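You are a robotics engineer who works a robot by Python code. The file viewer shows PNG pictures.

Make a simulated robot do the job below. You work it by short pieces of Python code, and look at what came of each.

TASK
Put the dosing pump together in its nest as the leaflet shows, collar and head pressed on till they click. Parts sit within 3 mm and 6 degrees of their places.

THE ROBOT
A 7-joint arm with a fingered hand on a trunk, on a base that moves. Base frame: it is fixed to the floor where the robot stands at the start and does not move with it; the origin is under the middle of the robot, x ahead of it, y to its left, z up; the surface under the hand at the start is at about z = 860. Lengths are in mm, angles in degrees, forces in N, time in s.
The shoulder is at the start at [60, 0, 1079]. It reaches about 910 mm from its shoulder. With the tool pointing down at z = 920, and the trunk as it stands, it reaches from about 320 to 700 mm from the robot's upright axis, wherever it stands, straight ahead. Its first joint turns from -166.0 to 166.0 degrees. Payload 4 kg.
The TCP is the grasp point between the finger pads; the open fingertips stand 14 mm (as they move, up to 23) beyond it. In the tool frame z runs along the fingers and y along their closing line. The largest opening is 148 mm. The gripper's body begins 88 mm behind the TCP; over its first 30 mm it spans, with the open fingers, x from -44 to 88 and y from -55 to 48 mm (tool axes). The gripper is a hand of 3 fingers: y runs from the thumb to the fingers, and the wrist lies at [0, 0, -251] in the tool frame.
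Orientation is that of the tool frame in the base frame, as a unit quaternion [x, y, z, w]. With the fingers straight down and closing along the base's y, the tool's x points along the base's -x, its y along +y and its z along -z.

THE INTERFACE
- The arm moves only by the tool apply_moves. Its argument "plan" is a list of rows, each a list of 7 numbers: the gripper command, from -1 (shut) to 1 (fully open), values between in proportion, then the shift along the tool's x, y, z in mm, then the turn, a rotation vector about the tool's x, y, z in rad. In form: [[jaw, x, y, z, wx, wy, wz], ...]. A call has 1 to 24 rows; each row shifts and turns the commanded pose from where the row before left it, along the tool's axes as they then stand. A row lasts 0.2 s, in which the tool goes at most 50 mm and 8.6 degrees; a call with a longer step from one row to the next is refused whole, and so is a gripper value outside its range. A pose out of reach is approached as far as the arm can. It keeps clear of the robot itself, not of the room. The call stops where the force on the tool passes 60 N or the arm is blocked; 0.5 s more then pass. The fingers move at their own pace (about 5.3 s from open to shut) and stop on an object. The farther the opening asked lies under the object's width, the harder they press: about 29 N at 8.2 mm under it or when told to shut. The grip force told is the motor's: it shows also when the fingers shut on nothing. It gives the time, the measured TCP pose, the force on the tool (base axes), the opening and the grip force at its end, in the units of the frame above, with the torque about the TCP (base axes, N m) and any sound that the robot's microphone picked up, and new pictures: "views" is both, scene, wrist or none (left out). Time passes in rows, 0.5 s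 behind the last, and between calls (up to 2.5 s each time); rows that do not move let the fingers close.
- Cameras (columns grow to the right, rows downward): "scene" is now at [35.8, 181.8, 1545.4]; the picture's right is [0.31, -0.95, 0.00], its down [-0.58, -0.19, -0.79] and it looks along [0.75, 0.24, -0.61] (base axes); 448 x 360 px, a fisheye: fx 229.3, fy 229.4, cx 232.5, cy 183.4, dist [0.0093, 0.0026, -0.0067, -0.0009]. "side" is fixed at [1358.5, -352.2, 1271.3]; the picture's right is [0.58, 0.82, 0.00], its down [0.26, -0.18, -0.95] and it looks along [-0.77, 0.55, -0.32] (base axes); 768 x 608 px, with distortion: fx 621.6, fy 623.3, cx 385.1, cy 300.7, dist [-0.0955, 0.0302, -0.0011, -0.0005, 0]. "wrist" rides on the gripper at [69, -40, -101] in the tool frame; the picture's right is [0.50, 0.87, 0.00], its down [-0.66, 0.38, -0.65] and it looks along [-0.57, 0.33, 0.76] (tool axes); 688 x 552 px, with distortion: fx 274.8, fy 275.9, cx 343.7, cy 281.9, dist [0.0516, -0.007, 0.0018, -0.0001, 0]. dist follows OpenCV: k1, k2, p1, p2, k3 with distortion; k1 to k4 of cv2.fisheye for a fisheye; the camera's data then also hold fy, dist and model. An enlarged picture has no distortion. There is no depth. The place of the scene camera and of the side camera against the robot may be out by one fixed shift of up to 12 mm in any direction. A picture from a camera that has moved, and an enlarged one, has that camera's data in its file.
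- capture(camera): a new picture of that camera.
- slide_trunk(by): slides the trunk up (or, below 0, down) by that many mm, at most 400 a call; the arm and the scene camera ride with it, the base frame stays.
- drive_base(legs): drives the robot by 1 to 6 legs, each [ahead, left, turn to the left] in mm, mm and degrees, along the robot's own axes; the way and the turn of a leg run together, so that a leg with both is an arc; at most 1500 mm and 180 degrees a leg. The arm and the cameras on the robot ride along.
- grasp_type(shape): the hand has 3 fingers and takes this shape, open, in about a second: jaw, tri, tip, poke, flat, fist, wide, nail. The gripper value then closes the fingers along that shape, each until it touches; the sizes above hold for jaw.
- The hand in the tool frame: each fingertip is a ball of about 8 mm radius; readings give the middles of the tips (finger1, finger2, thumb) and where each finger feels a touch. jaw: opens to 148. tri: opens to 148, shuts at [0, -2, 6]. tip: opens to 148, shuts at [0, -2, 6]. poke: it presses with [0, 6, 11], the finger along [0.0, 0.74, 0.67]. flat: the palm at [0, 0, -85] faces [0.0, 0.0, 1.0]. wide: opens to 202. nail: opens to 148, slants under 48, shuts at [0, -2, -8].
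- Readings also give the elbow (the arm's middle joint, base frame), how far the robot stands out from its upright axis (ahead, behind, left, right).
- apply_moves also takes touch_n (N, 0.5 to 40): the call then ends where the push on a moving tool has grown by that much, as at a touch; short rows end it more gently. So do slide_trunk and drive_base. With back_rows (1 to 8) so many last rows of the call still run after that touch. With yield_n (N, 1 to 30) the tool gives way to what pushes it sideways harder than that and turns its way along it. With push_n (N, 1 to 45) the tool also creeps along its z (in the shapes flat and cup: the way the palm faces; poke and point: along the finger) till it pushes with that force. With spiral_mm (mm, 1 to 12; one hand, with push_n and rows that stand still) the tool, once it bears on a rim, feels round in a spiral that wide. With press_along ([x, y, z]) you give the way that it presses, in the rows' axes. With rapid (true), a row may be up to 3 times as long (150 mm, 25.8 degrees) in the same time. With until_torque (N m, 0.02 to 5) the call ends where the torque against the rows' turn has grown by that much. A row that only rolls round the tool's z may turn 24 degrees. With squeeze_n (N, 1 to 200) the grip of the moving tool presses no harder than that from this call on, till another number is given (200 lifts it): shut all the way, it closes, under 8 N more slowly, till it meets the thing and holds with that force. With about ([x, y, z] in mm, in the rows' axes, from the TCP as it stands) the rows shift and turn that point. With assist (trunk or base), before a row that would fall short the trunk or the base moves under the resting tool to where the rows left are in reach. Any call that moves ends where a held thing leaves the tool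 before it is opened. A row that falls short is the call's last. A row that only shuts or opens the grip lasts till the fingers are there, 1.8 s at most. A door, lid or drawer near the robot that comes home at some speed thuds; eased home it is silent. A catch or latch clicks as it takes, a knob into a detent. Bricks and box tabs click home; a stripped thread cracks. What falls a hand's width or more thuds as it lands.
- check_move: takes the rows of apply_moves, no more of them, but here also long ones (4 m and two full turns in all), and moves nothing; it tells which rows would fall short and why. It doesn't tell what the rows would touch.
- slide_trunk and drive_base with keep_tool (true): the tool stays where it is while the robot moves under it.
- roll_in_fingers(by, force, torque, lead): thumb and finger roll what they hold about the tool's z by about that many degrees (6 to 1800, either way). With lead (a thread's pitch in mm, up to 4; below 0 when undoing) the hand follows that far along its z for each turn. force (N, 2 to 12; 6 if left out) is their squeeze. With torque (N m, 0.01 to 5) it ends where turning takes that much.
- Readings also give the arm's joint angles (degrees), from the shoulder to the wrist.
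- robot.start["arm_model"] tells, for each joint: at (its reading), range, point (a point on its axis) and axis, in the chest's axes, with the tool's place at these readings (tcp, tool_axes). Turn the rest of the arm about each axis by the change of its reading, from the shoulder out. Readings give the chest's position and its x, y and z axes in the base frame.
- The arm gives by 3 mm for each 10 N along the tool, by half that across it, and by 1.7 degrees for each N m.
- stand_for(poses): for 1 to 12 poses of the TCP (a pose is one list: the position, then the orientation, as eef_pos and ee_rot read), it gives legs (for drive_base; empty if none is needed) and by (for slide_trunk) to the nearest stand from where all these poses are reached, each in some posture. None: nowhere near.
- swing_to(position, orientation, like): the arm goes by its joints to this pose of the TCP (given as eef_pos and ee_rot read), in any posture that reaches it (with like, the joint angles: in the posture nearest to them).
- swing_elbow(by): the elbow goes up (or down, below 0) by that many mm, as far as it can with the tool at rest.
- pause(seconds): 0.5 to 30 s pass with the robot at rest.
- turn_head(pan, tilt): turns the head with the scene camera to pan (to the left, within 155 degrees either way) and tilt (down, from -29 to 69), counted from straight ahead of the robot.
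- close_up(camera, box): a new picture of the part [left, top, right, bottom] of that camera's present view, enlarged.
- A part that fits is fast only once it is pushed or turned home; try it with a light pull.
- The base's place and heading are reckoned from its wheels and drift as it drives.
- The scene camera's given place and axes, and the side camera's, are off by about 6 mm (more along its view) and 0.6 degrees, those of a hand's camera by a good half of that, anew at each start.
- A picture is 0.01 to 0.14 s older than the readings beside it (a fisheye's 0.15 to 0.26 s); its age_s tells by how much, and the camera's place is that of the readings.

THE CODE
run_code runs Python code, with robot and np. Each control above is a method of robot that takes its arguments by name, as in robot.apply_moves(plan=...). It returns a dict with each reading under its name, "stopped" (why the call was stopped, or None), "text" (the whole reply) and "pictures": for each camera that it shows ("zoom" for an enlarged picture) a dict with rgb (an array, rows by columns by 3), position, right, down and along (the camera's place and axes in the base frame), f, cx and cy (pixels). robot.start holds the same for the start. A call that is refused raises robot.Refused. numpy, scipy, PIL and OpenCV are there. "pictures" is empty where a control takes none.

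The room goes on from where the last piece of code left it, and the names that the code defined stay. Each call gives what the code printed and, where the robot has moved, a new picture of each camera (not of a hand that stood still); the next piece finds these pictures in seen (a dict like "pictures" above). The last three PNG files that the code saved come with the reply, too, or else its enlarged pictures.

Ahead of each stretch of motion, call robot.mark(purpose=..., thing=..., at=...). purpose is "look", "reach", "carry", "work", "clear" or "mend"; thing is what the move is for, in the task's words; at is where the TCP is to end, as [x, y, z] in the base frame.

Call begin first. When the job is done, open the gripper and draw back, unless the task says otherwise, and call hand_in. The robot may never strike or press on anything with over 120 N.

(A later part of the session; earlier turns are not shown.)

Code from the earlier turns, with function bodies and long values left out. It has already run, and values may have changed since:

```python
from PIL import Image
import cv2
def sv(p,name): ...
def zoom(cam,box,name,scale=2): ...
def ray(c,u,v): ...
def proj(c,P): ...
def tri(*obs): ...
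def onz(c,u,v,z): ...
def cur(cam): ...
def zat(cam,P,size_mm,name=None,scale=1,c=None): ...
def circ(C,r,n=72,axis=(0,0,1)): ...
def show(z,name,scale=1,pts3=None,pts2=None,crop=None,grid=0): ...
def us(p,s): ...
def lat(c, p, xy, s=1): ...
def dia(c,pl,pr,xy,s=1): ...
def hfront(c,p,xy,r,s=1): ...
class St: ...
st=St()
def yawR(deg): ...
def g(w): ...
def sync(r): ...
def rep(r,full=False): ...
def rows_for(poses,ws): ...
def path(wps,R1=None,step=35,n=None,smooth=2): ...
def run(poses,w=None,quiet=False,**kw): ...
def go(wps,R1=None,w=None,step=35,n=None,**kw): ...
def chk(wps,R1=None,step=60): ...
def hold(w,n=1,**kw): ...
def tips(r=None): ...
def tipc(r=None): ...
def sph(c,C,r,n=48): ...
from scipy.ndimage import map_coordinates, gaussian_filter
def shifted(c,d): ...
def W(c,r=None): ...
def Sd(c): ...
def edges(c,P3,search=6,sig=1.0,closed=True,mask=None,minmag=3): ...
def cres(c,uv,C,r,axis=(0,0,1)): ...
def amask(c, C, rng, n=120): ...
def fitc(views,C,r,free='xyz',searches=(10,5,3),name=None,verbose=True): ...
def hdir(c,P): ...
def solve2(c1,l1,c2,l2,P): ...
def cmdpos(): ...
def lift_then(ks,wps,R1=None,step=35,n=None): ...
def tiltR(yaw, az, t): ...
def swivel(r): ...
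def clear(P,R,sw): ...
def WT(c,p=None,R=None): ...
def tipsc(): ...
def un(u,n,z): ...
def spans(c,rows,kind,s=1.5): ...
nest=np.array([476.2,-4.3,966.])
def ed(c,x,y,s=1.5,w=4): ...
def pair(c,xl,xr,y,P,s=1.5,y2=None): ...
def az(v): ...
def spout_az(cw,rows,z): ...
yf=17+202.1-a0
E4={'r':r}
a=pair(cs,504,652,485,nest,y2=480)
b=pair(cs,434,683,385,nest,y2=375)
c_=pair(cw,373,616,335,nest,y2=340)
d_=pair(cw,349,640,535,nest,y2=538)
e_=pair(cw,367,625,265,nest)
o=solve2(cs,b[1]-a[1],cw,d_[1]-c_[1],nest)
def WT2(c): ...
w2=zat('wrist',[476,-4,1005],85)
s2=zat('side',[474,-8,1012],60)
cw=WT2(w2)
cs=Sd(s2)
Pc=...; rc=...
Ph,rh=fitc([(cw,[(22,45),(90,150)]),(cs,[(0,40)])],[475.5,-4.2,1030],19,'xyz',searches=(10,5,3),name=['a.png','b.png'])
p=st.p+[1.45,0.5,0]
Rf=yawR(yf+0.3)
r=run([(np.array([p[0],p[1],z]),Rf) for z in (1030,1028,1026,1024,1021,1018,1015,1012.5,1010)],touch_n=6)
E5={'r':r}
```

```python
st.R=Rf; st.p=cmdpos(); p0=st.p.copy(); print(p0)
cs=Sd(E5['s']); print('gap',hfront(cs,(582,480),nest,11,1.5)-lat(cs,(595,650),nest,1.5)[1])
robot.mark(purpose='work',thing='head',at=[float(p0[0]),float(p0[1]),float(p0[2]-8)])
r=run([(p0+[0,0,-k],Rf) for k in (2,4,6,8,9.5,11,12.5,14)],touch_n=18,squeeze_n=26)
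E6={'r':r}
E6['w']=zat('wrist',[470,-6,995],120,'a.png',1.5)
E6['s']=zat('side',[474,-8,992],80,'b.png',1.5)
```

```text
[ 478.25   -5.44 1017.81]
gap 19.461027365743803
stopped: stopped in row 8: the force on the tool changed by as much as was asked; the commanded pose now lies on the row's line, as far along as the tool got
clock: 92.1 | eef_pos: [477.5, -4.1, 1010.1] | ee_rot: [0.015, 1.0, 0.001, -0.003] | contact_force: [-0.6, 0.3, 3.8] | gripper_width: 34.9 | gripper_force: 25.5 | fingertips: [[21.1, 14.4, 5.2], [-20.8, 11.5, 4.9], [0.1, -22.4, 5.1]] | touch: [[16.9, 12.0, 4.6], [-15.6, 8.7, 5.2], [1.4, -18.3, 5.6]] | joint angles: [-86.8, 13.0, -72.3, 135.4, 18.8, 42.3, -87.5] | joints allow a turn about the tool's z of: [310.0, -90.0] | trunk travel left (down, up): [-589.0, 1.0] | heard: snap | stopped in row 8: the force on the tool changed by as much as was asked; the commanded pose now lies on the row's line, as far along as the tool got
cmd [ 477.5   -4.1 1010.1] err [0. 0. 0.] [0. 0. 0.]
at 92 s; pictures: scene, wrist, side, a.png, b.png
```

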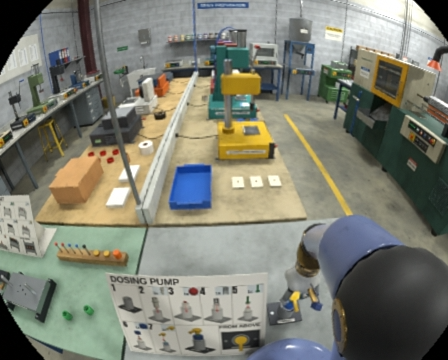

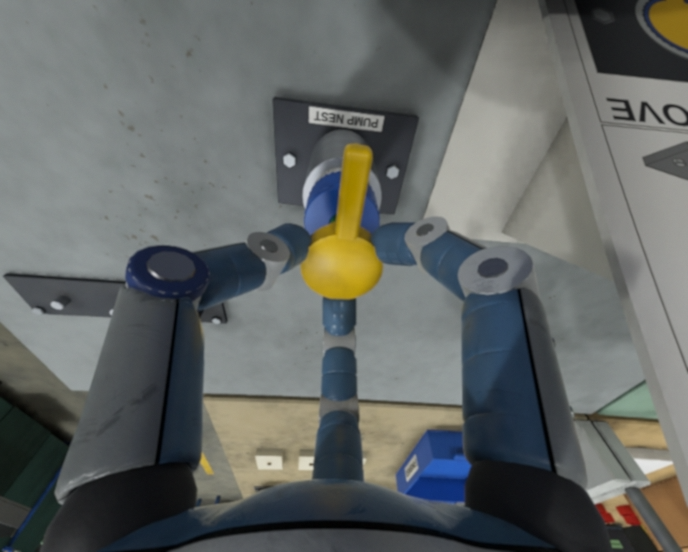

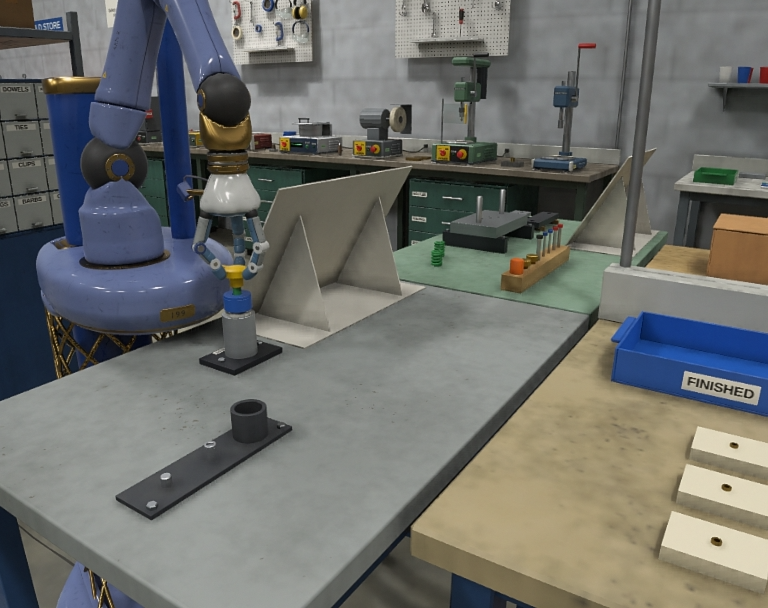

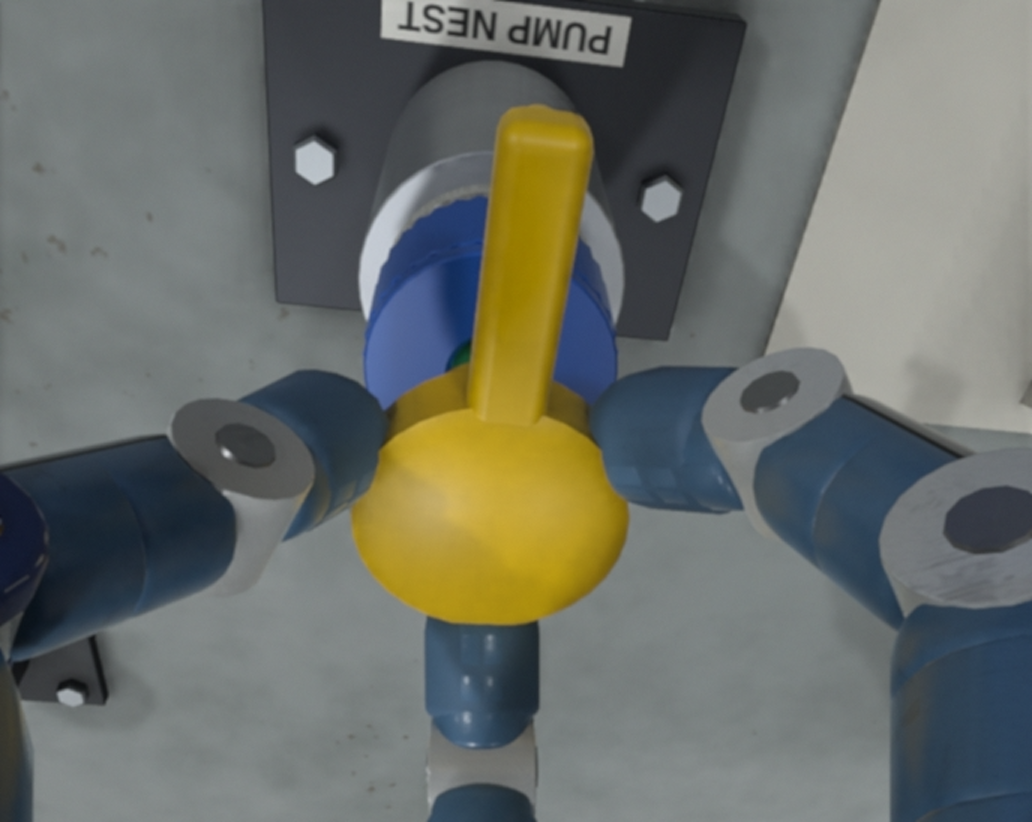

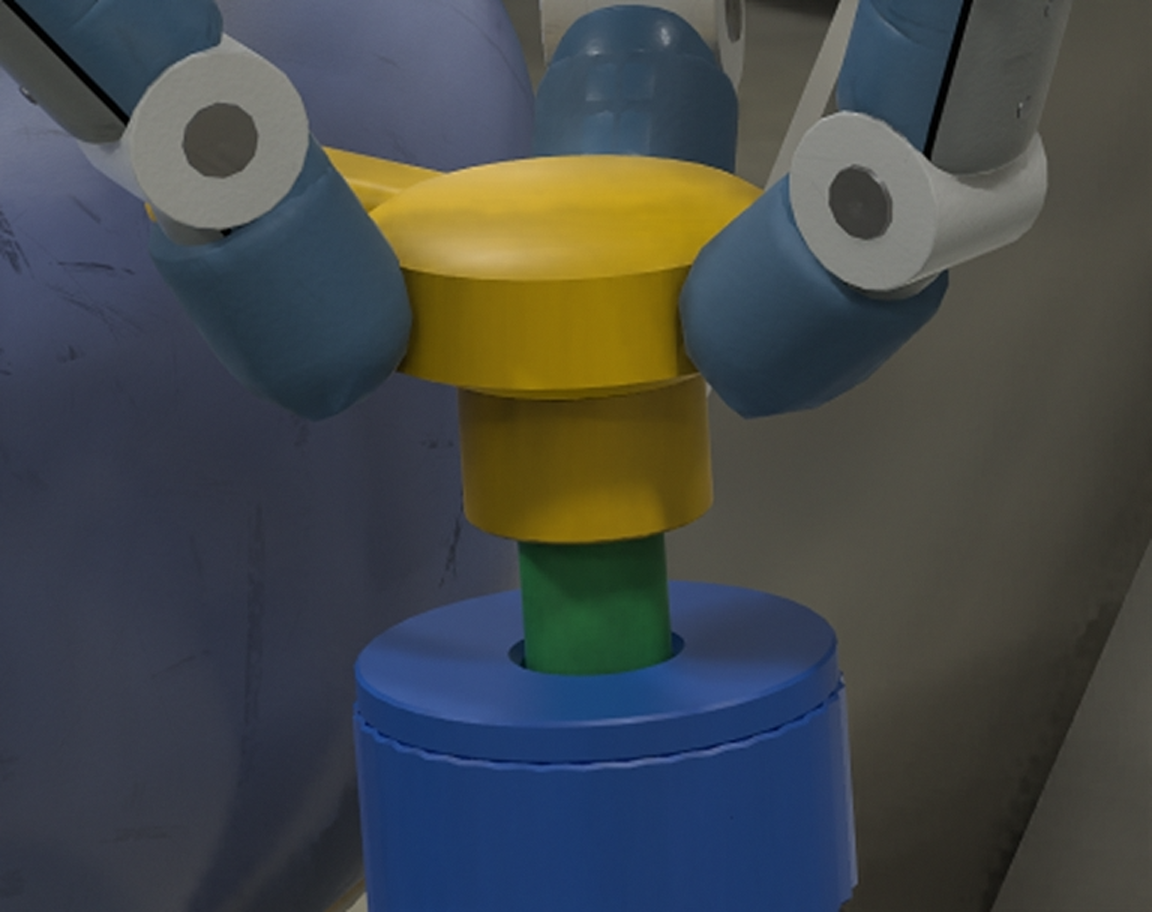

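```python
cw=WT(E6['w']);cs=Sd(E6['s'])
print('gap',hfront(cs,(590,543),nest,11,1.5)-lat(cs,(595,650),nest,1.5)[1])
sa=spout_az(cw,[(170,540),(260,530),(360,515)],st.p[2]-1)[0]; na=az(onz(cw,*us((314,161),1.5),877)-onz(cw,*us((661,200),1.5),877))-90
print('spout',sa,'nest',na)
F0=zat('side',[474,-8,982],35)
im=F0['rgb'][...,1].astype(float); hp=gaussian_filter(im,2)-gaussian_filter(im,14)
Image.fromarray(np.clip(128+hp*30,0,255).astype(np.uint8)).save('a.png')
```

```text
gap 13.561027365743712
spout 200.71 nest 201.95999999999998
at 92 s; pictures: a.png
```

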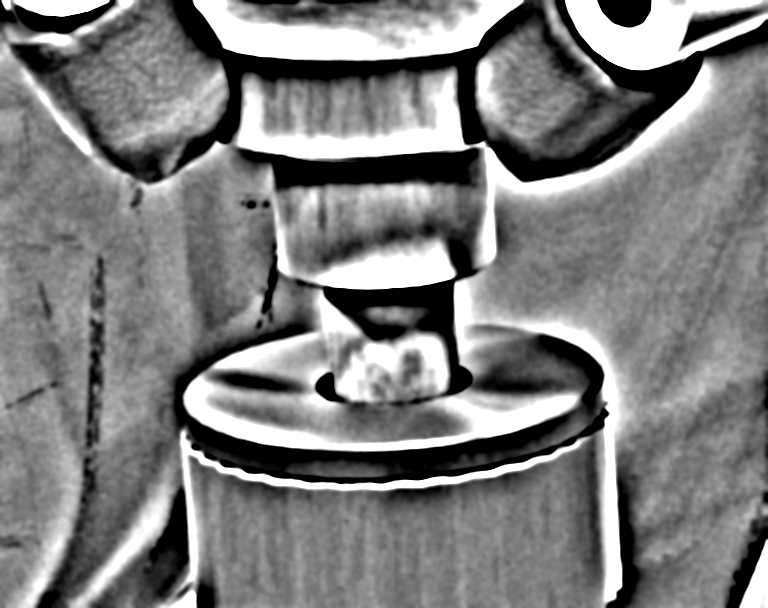

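```python
def avgz(n=8):
    c=cur('side'); L=[zat('side',[474,-8,982],35,c=c) for _ in range(n)]
    return L[0],np.mean([l['rgb'][...,1].astype(float) for l in L],0)
def hpi(im): 
    l=np.log(im+5); return np.clip(128+(gaussian_filter(l,1.5)-gaussian_filter(l,6))*5000,0,255).astype(np.uint8)
F0,I0=avgz()
st.R=Rf; st.p=cmdpos(); p0=st.p.copy(); Rf=yawR(yf+1.3)
robot.mark(purpose='work',thing='head',at=[float(p0[0]),float(p0[1]),float(p0[2]+3.5)])
r=run([(p0+[0,0,k],Rf) for k in (1.8,3.6)],touch_n=8)
F1,I1=avgz()
Image.fromarray(cv2.resize(np.hstack([hpi(I0)[220:440,290:490],hpi(I1)[220:440,290:490]]),None,fx=3,fy=3)).save('a.png')
show(F1,'b.png',1)
```

```text
clock: 93.0 | eef_pos: [477.2, -6.0, 1013.8] | ee_rot: [0.008, 1.0, 0.001, -0.003] | contact_force: [-0.3, 1.0, 0.1] | gripper_width: 34.0 | gripper_force: 17.8 | fingertips: [[21.1, 14.4, 5.2], [-20.8, 11.5, 4.9], [0.1, -23.0, 4.3]] | touch: [[16.3, 10.8, 5.7], [-15.9, 9.0, 4.8], [0.9, -17.5, 4.7]] | joint angles: [-87.6, 12.2, -72.9, 135.3, 17.5, 42.7, -87.2] | joints allow a turn about the tool's z of: [310.0, -90.0] | trunk travel left (down, up): [-589.0, 1.0]
cmd [ 478.37   -4.97 1013.71] err [-1.17 -1.03  0.09] [ 0.12  0.34 -0.05]
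at 93 s; pictures: scene, wrist, side, a.png, b.png
```

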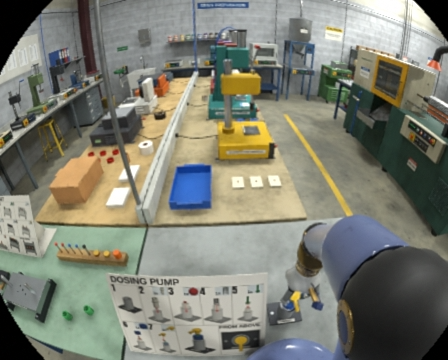

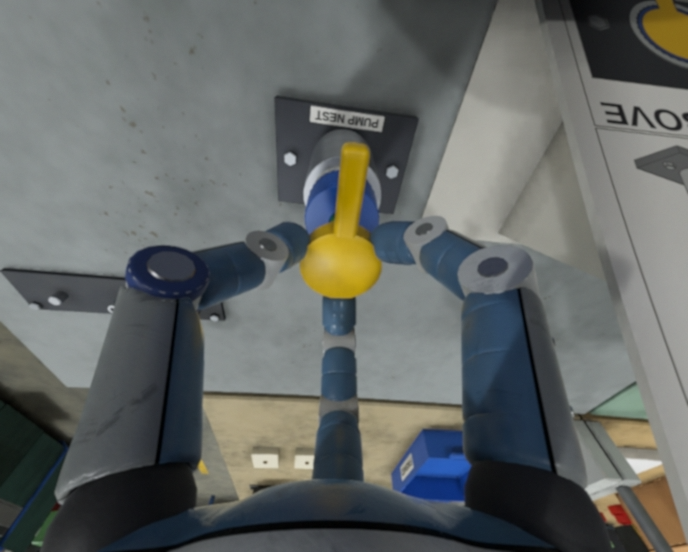

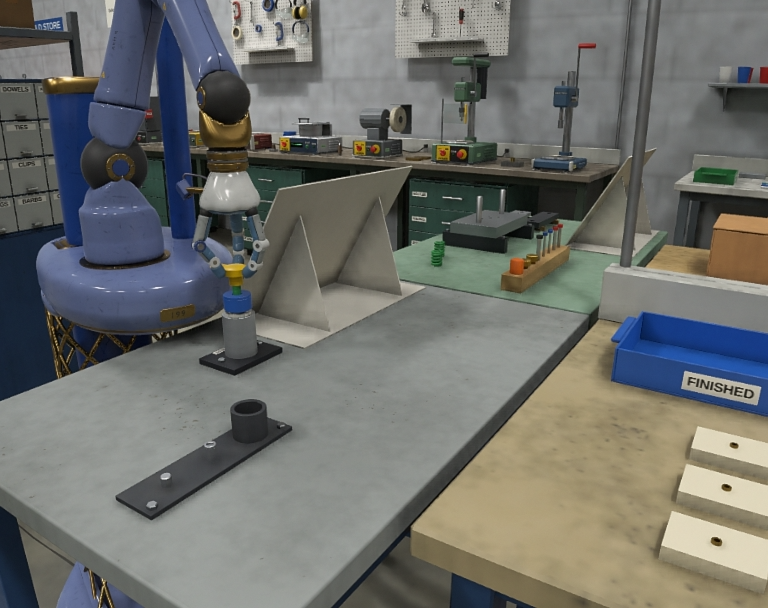

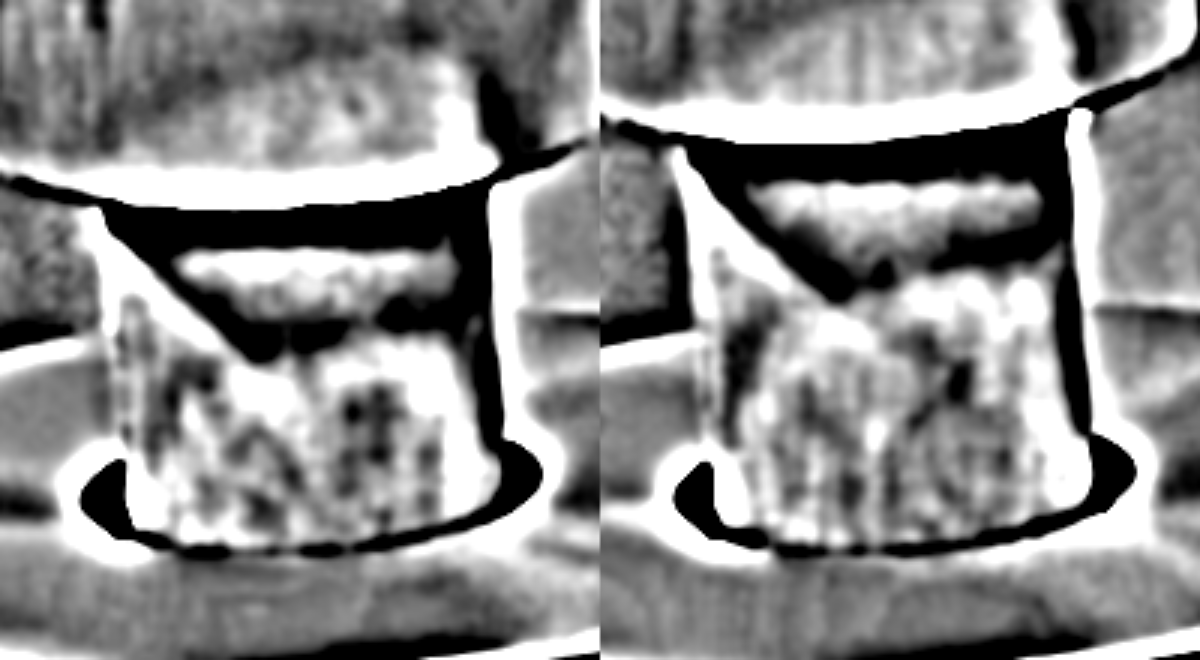

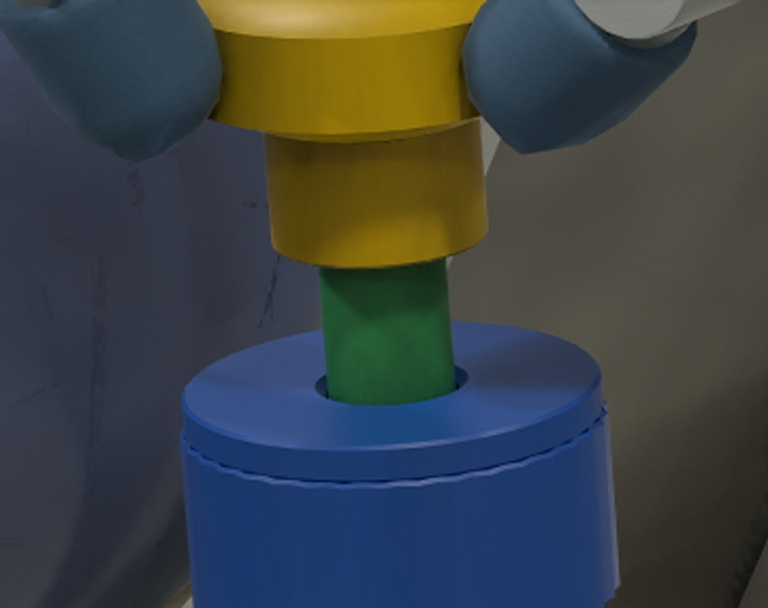

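```python
r=run([(p0+[0,0.3,2.0],Rf)])
robot.mark(purpose='clear',thing='head',at=[490,-60,1110])
r=hold(52,1)
r=go([st.p+[0,0,55],[490,-60,1110]],w=60,step=28)
G={'r':r}
G['w']=zat('wrist',[468,-8,960],150,'a.png',1.5)
G['s']=zat('side',[474,-8,975],100,'b.png',1.5)
G['c']=zat('scene',[472,-6,960],130,'c.png',2)
```

```text
clock: 93.7 | eef_pos: [478.4, -4.2, 1012.5] | ee_rot: [0.008, 1.0, 0.0, -0.003] | contact_force: [-1.0, 0.9, -0.2] | gripper_width: 34.0 | gripper_force: 18.1 | fingertips: [[21.1, 14.4, 5.2], [-20.8, 11.5, 4.9], [0.1, -23.0, 4.3]] | touch: [[17.5, 11.1, 5.4], [-17.1, 9.6, 5.6], [1.1, -17.2, 5.6]] | joint angles: [-87.1, 12.5, -72.4, 135.4, 18.0, 42.5, -87.5] | joints allow a turn about the tool's z of: [310.0, -90.0] | trunk travel left (down, up): [-589.0, 1.0]
cmd [ 478.37   -4.67 1012.11] err [0.03 0.47 0.39] [ 0.    0.34 -0.05]
clock: 94.9 | eef_pos: [478.6, -4.3, 1012.6] | ee_rot: [0.008, 1.0, 0.001, -0.003] | contact_force: [0.5, 0.5, -0.1] | mean force: [-0.38, 0.1, -0.12] | gripper_width: 52.4 | gripper_force: 0.1 | fingertips: [[28.7, 16.9, 5.4], [-28.3, 17.6, 5.3], [0.0, -33.9, 6.1]] | joint angles: [-87.1, 12.5, -72.4, 135.4, 18.0, 42.4, -87.5] | joints allow a turn about the tool's z of: [310.0, -90.0] | trunk travel left (down, up): [-589.0, 1.0]
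cmd [ 478.37   -4.67 1012.11] err [0.23 0.37 0.49] [ 0.12  0.34 -0.05]
clock: 96.5 | eef_pos: [489.6, -60.7, 1111.5] | ee_rot: [0.008, 1.0, 0.002, -0.002] | contact_force: [0.1, 0.0, -0.3] | gripper_width: 60.6 | gripper_force: 0.3 | fingertips: [[32.8, 19.0, 5.4], [-32.9, 19.4, 6.1], [-1.1, -38.4, 6.3]] | joint angles: [-85.8, -20.0, -65.4, 126.6, -20.0, 63.6, -58.1] | joints allow a turn about the tool's z of: [250.0, -160.0] | trunk travel left (down, up): [-589.0, 1.0]
cmd [ 490.  -60. 1110.] err [-0.4 -0.7  1.5] [ 0.23  0.23 -0.05]
at 97 s; pictures: scene, wrist, side, a.png, b.png, c.png
```

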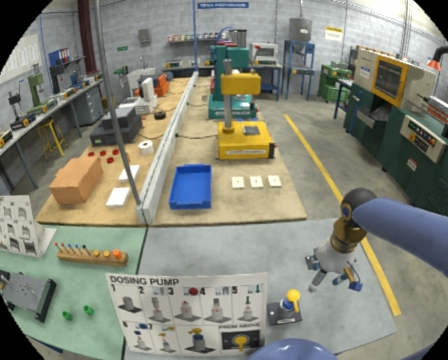

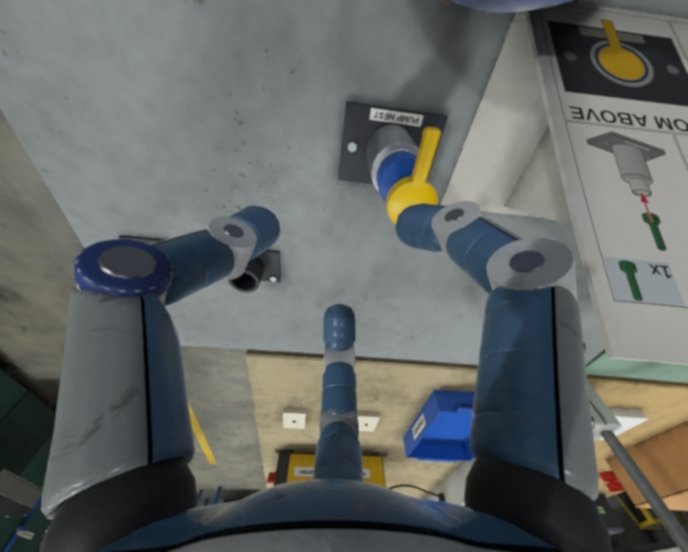

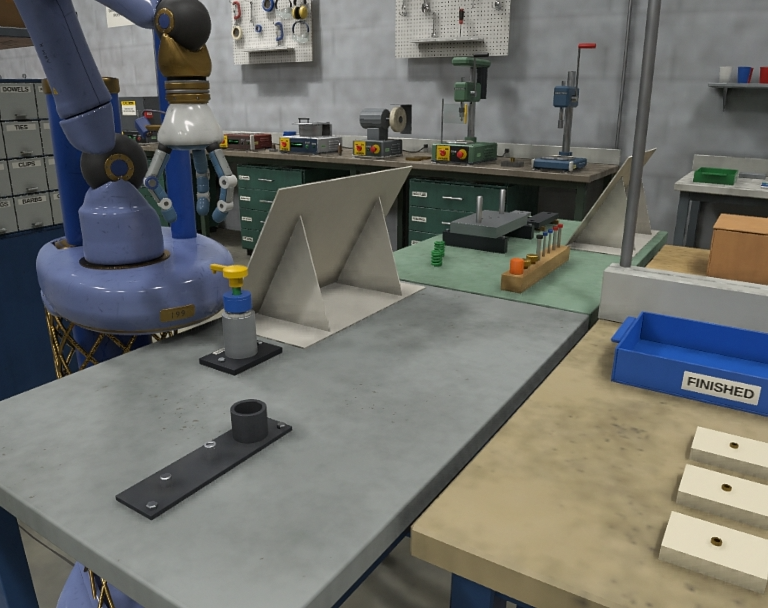

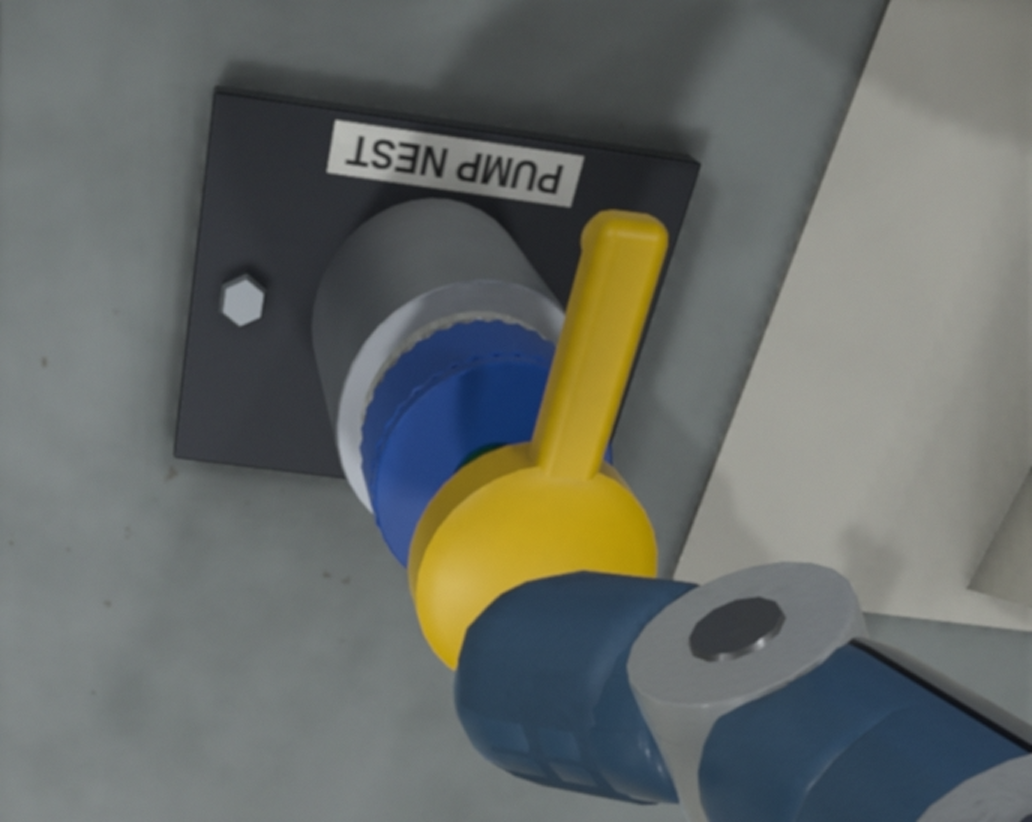

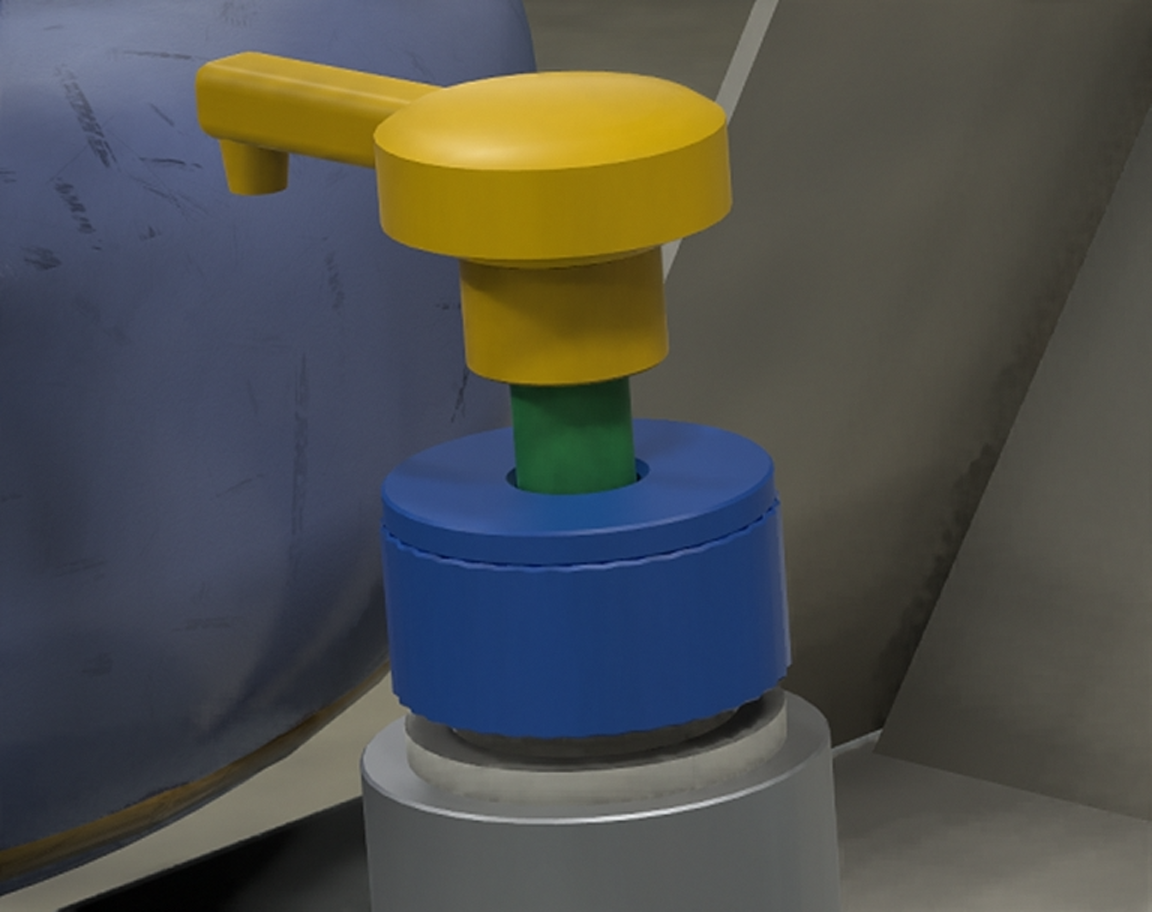

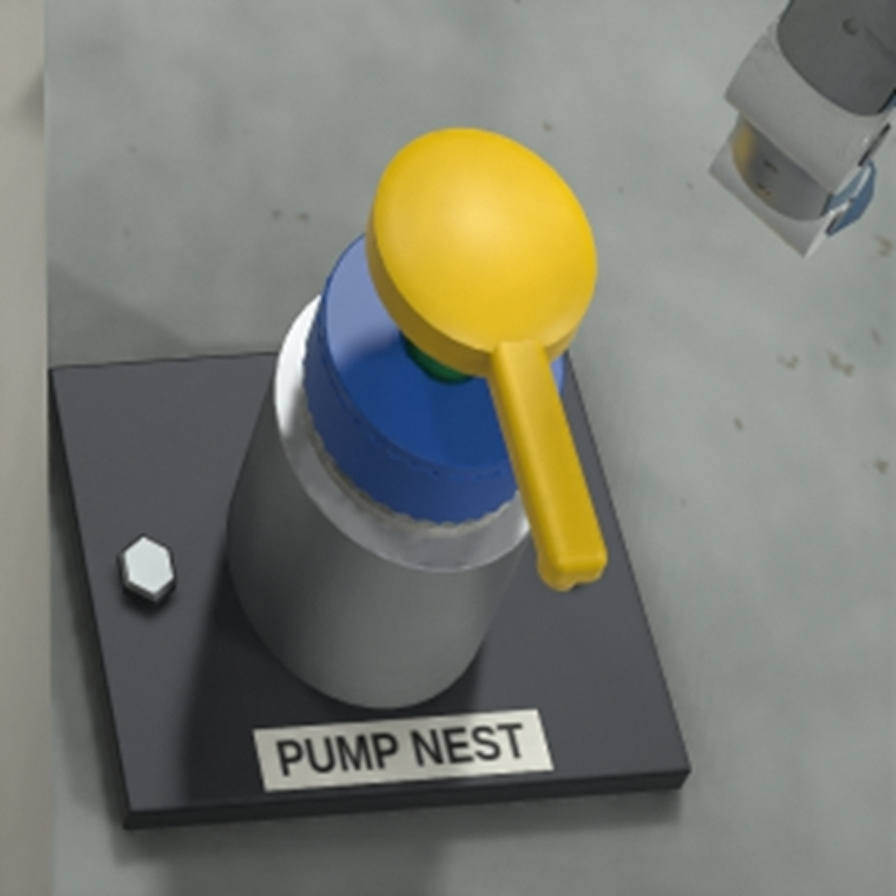

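```python
cw=WT(G['w']);cs=Sd(G['s']);cc=G['c']
print('head gap',hfront(cs,(568,385),nest,11,1.5)-lat(cs,(578,474),nest,1.5)[1],'collar top',lat(cs,(578,474),nest,1.5),'flange bottom',hfront(cs,(599,803),nest,21,1.5),'nest top',hfront(cs,(600,819),nest,25.7,1.5))
print('lateral head',pair(cs,377,730,180,nest,y2=160),'collar',pair(cs,388,786,620,nest,y2=600),'nest',pair(cs,366,837,860,nest,y2=840))
print('wrist spout',az(onz(cw,*us((636,235),1.5),1011)-onz(cw,*us((571,470),1.5),1011)),'plate',az(onz(cw,*us((214,94),1.5),872)-onz(cw,*us((175,457),1.5),872)))
print('scene spout',az(onz(cc,*us((580,565),2),1011)-onz(cc,*us((521,348),2),1011)),'plate',az(onz(cc,*us((125,812),2),872)-onz(cc,*us((52,370),2),872)))
```

```text
head gap 13.80486845257758 collar top (np.float64(0.546970868221365), np.float64(970.2951315474224)) flange bottom 938.7 nest top 938.5
lateral head [  37.87    0.52 1005.69] collar [ 43.75   0.42 954.43] nest [ 51.77   0.03 925.81]
wrist spout 203.66 plate 202.2
scene spout 200.51 plate 200.4
at 97 s; pictures: none, as the robot has not moved
```

Request:
hand_in()

```text
Handed in.
```

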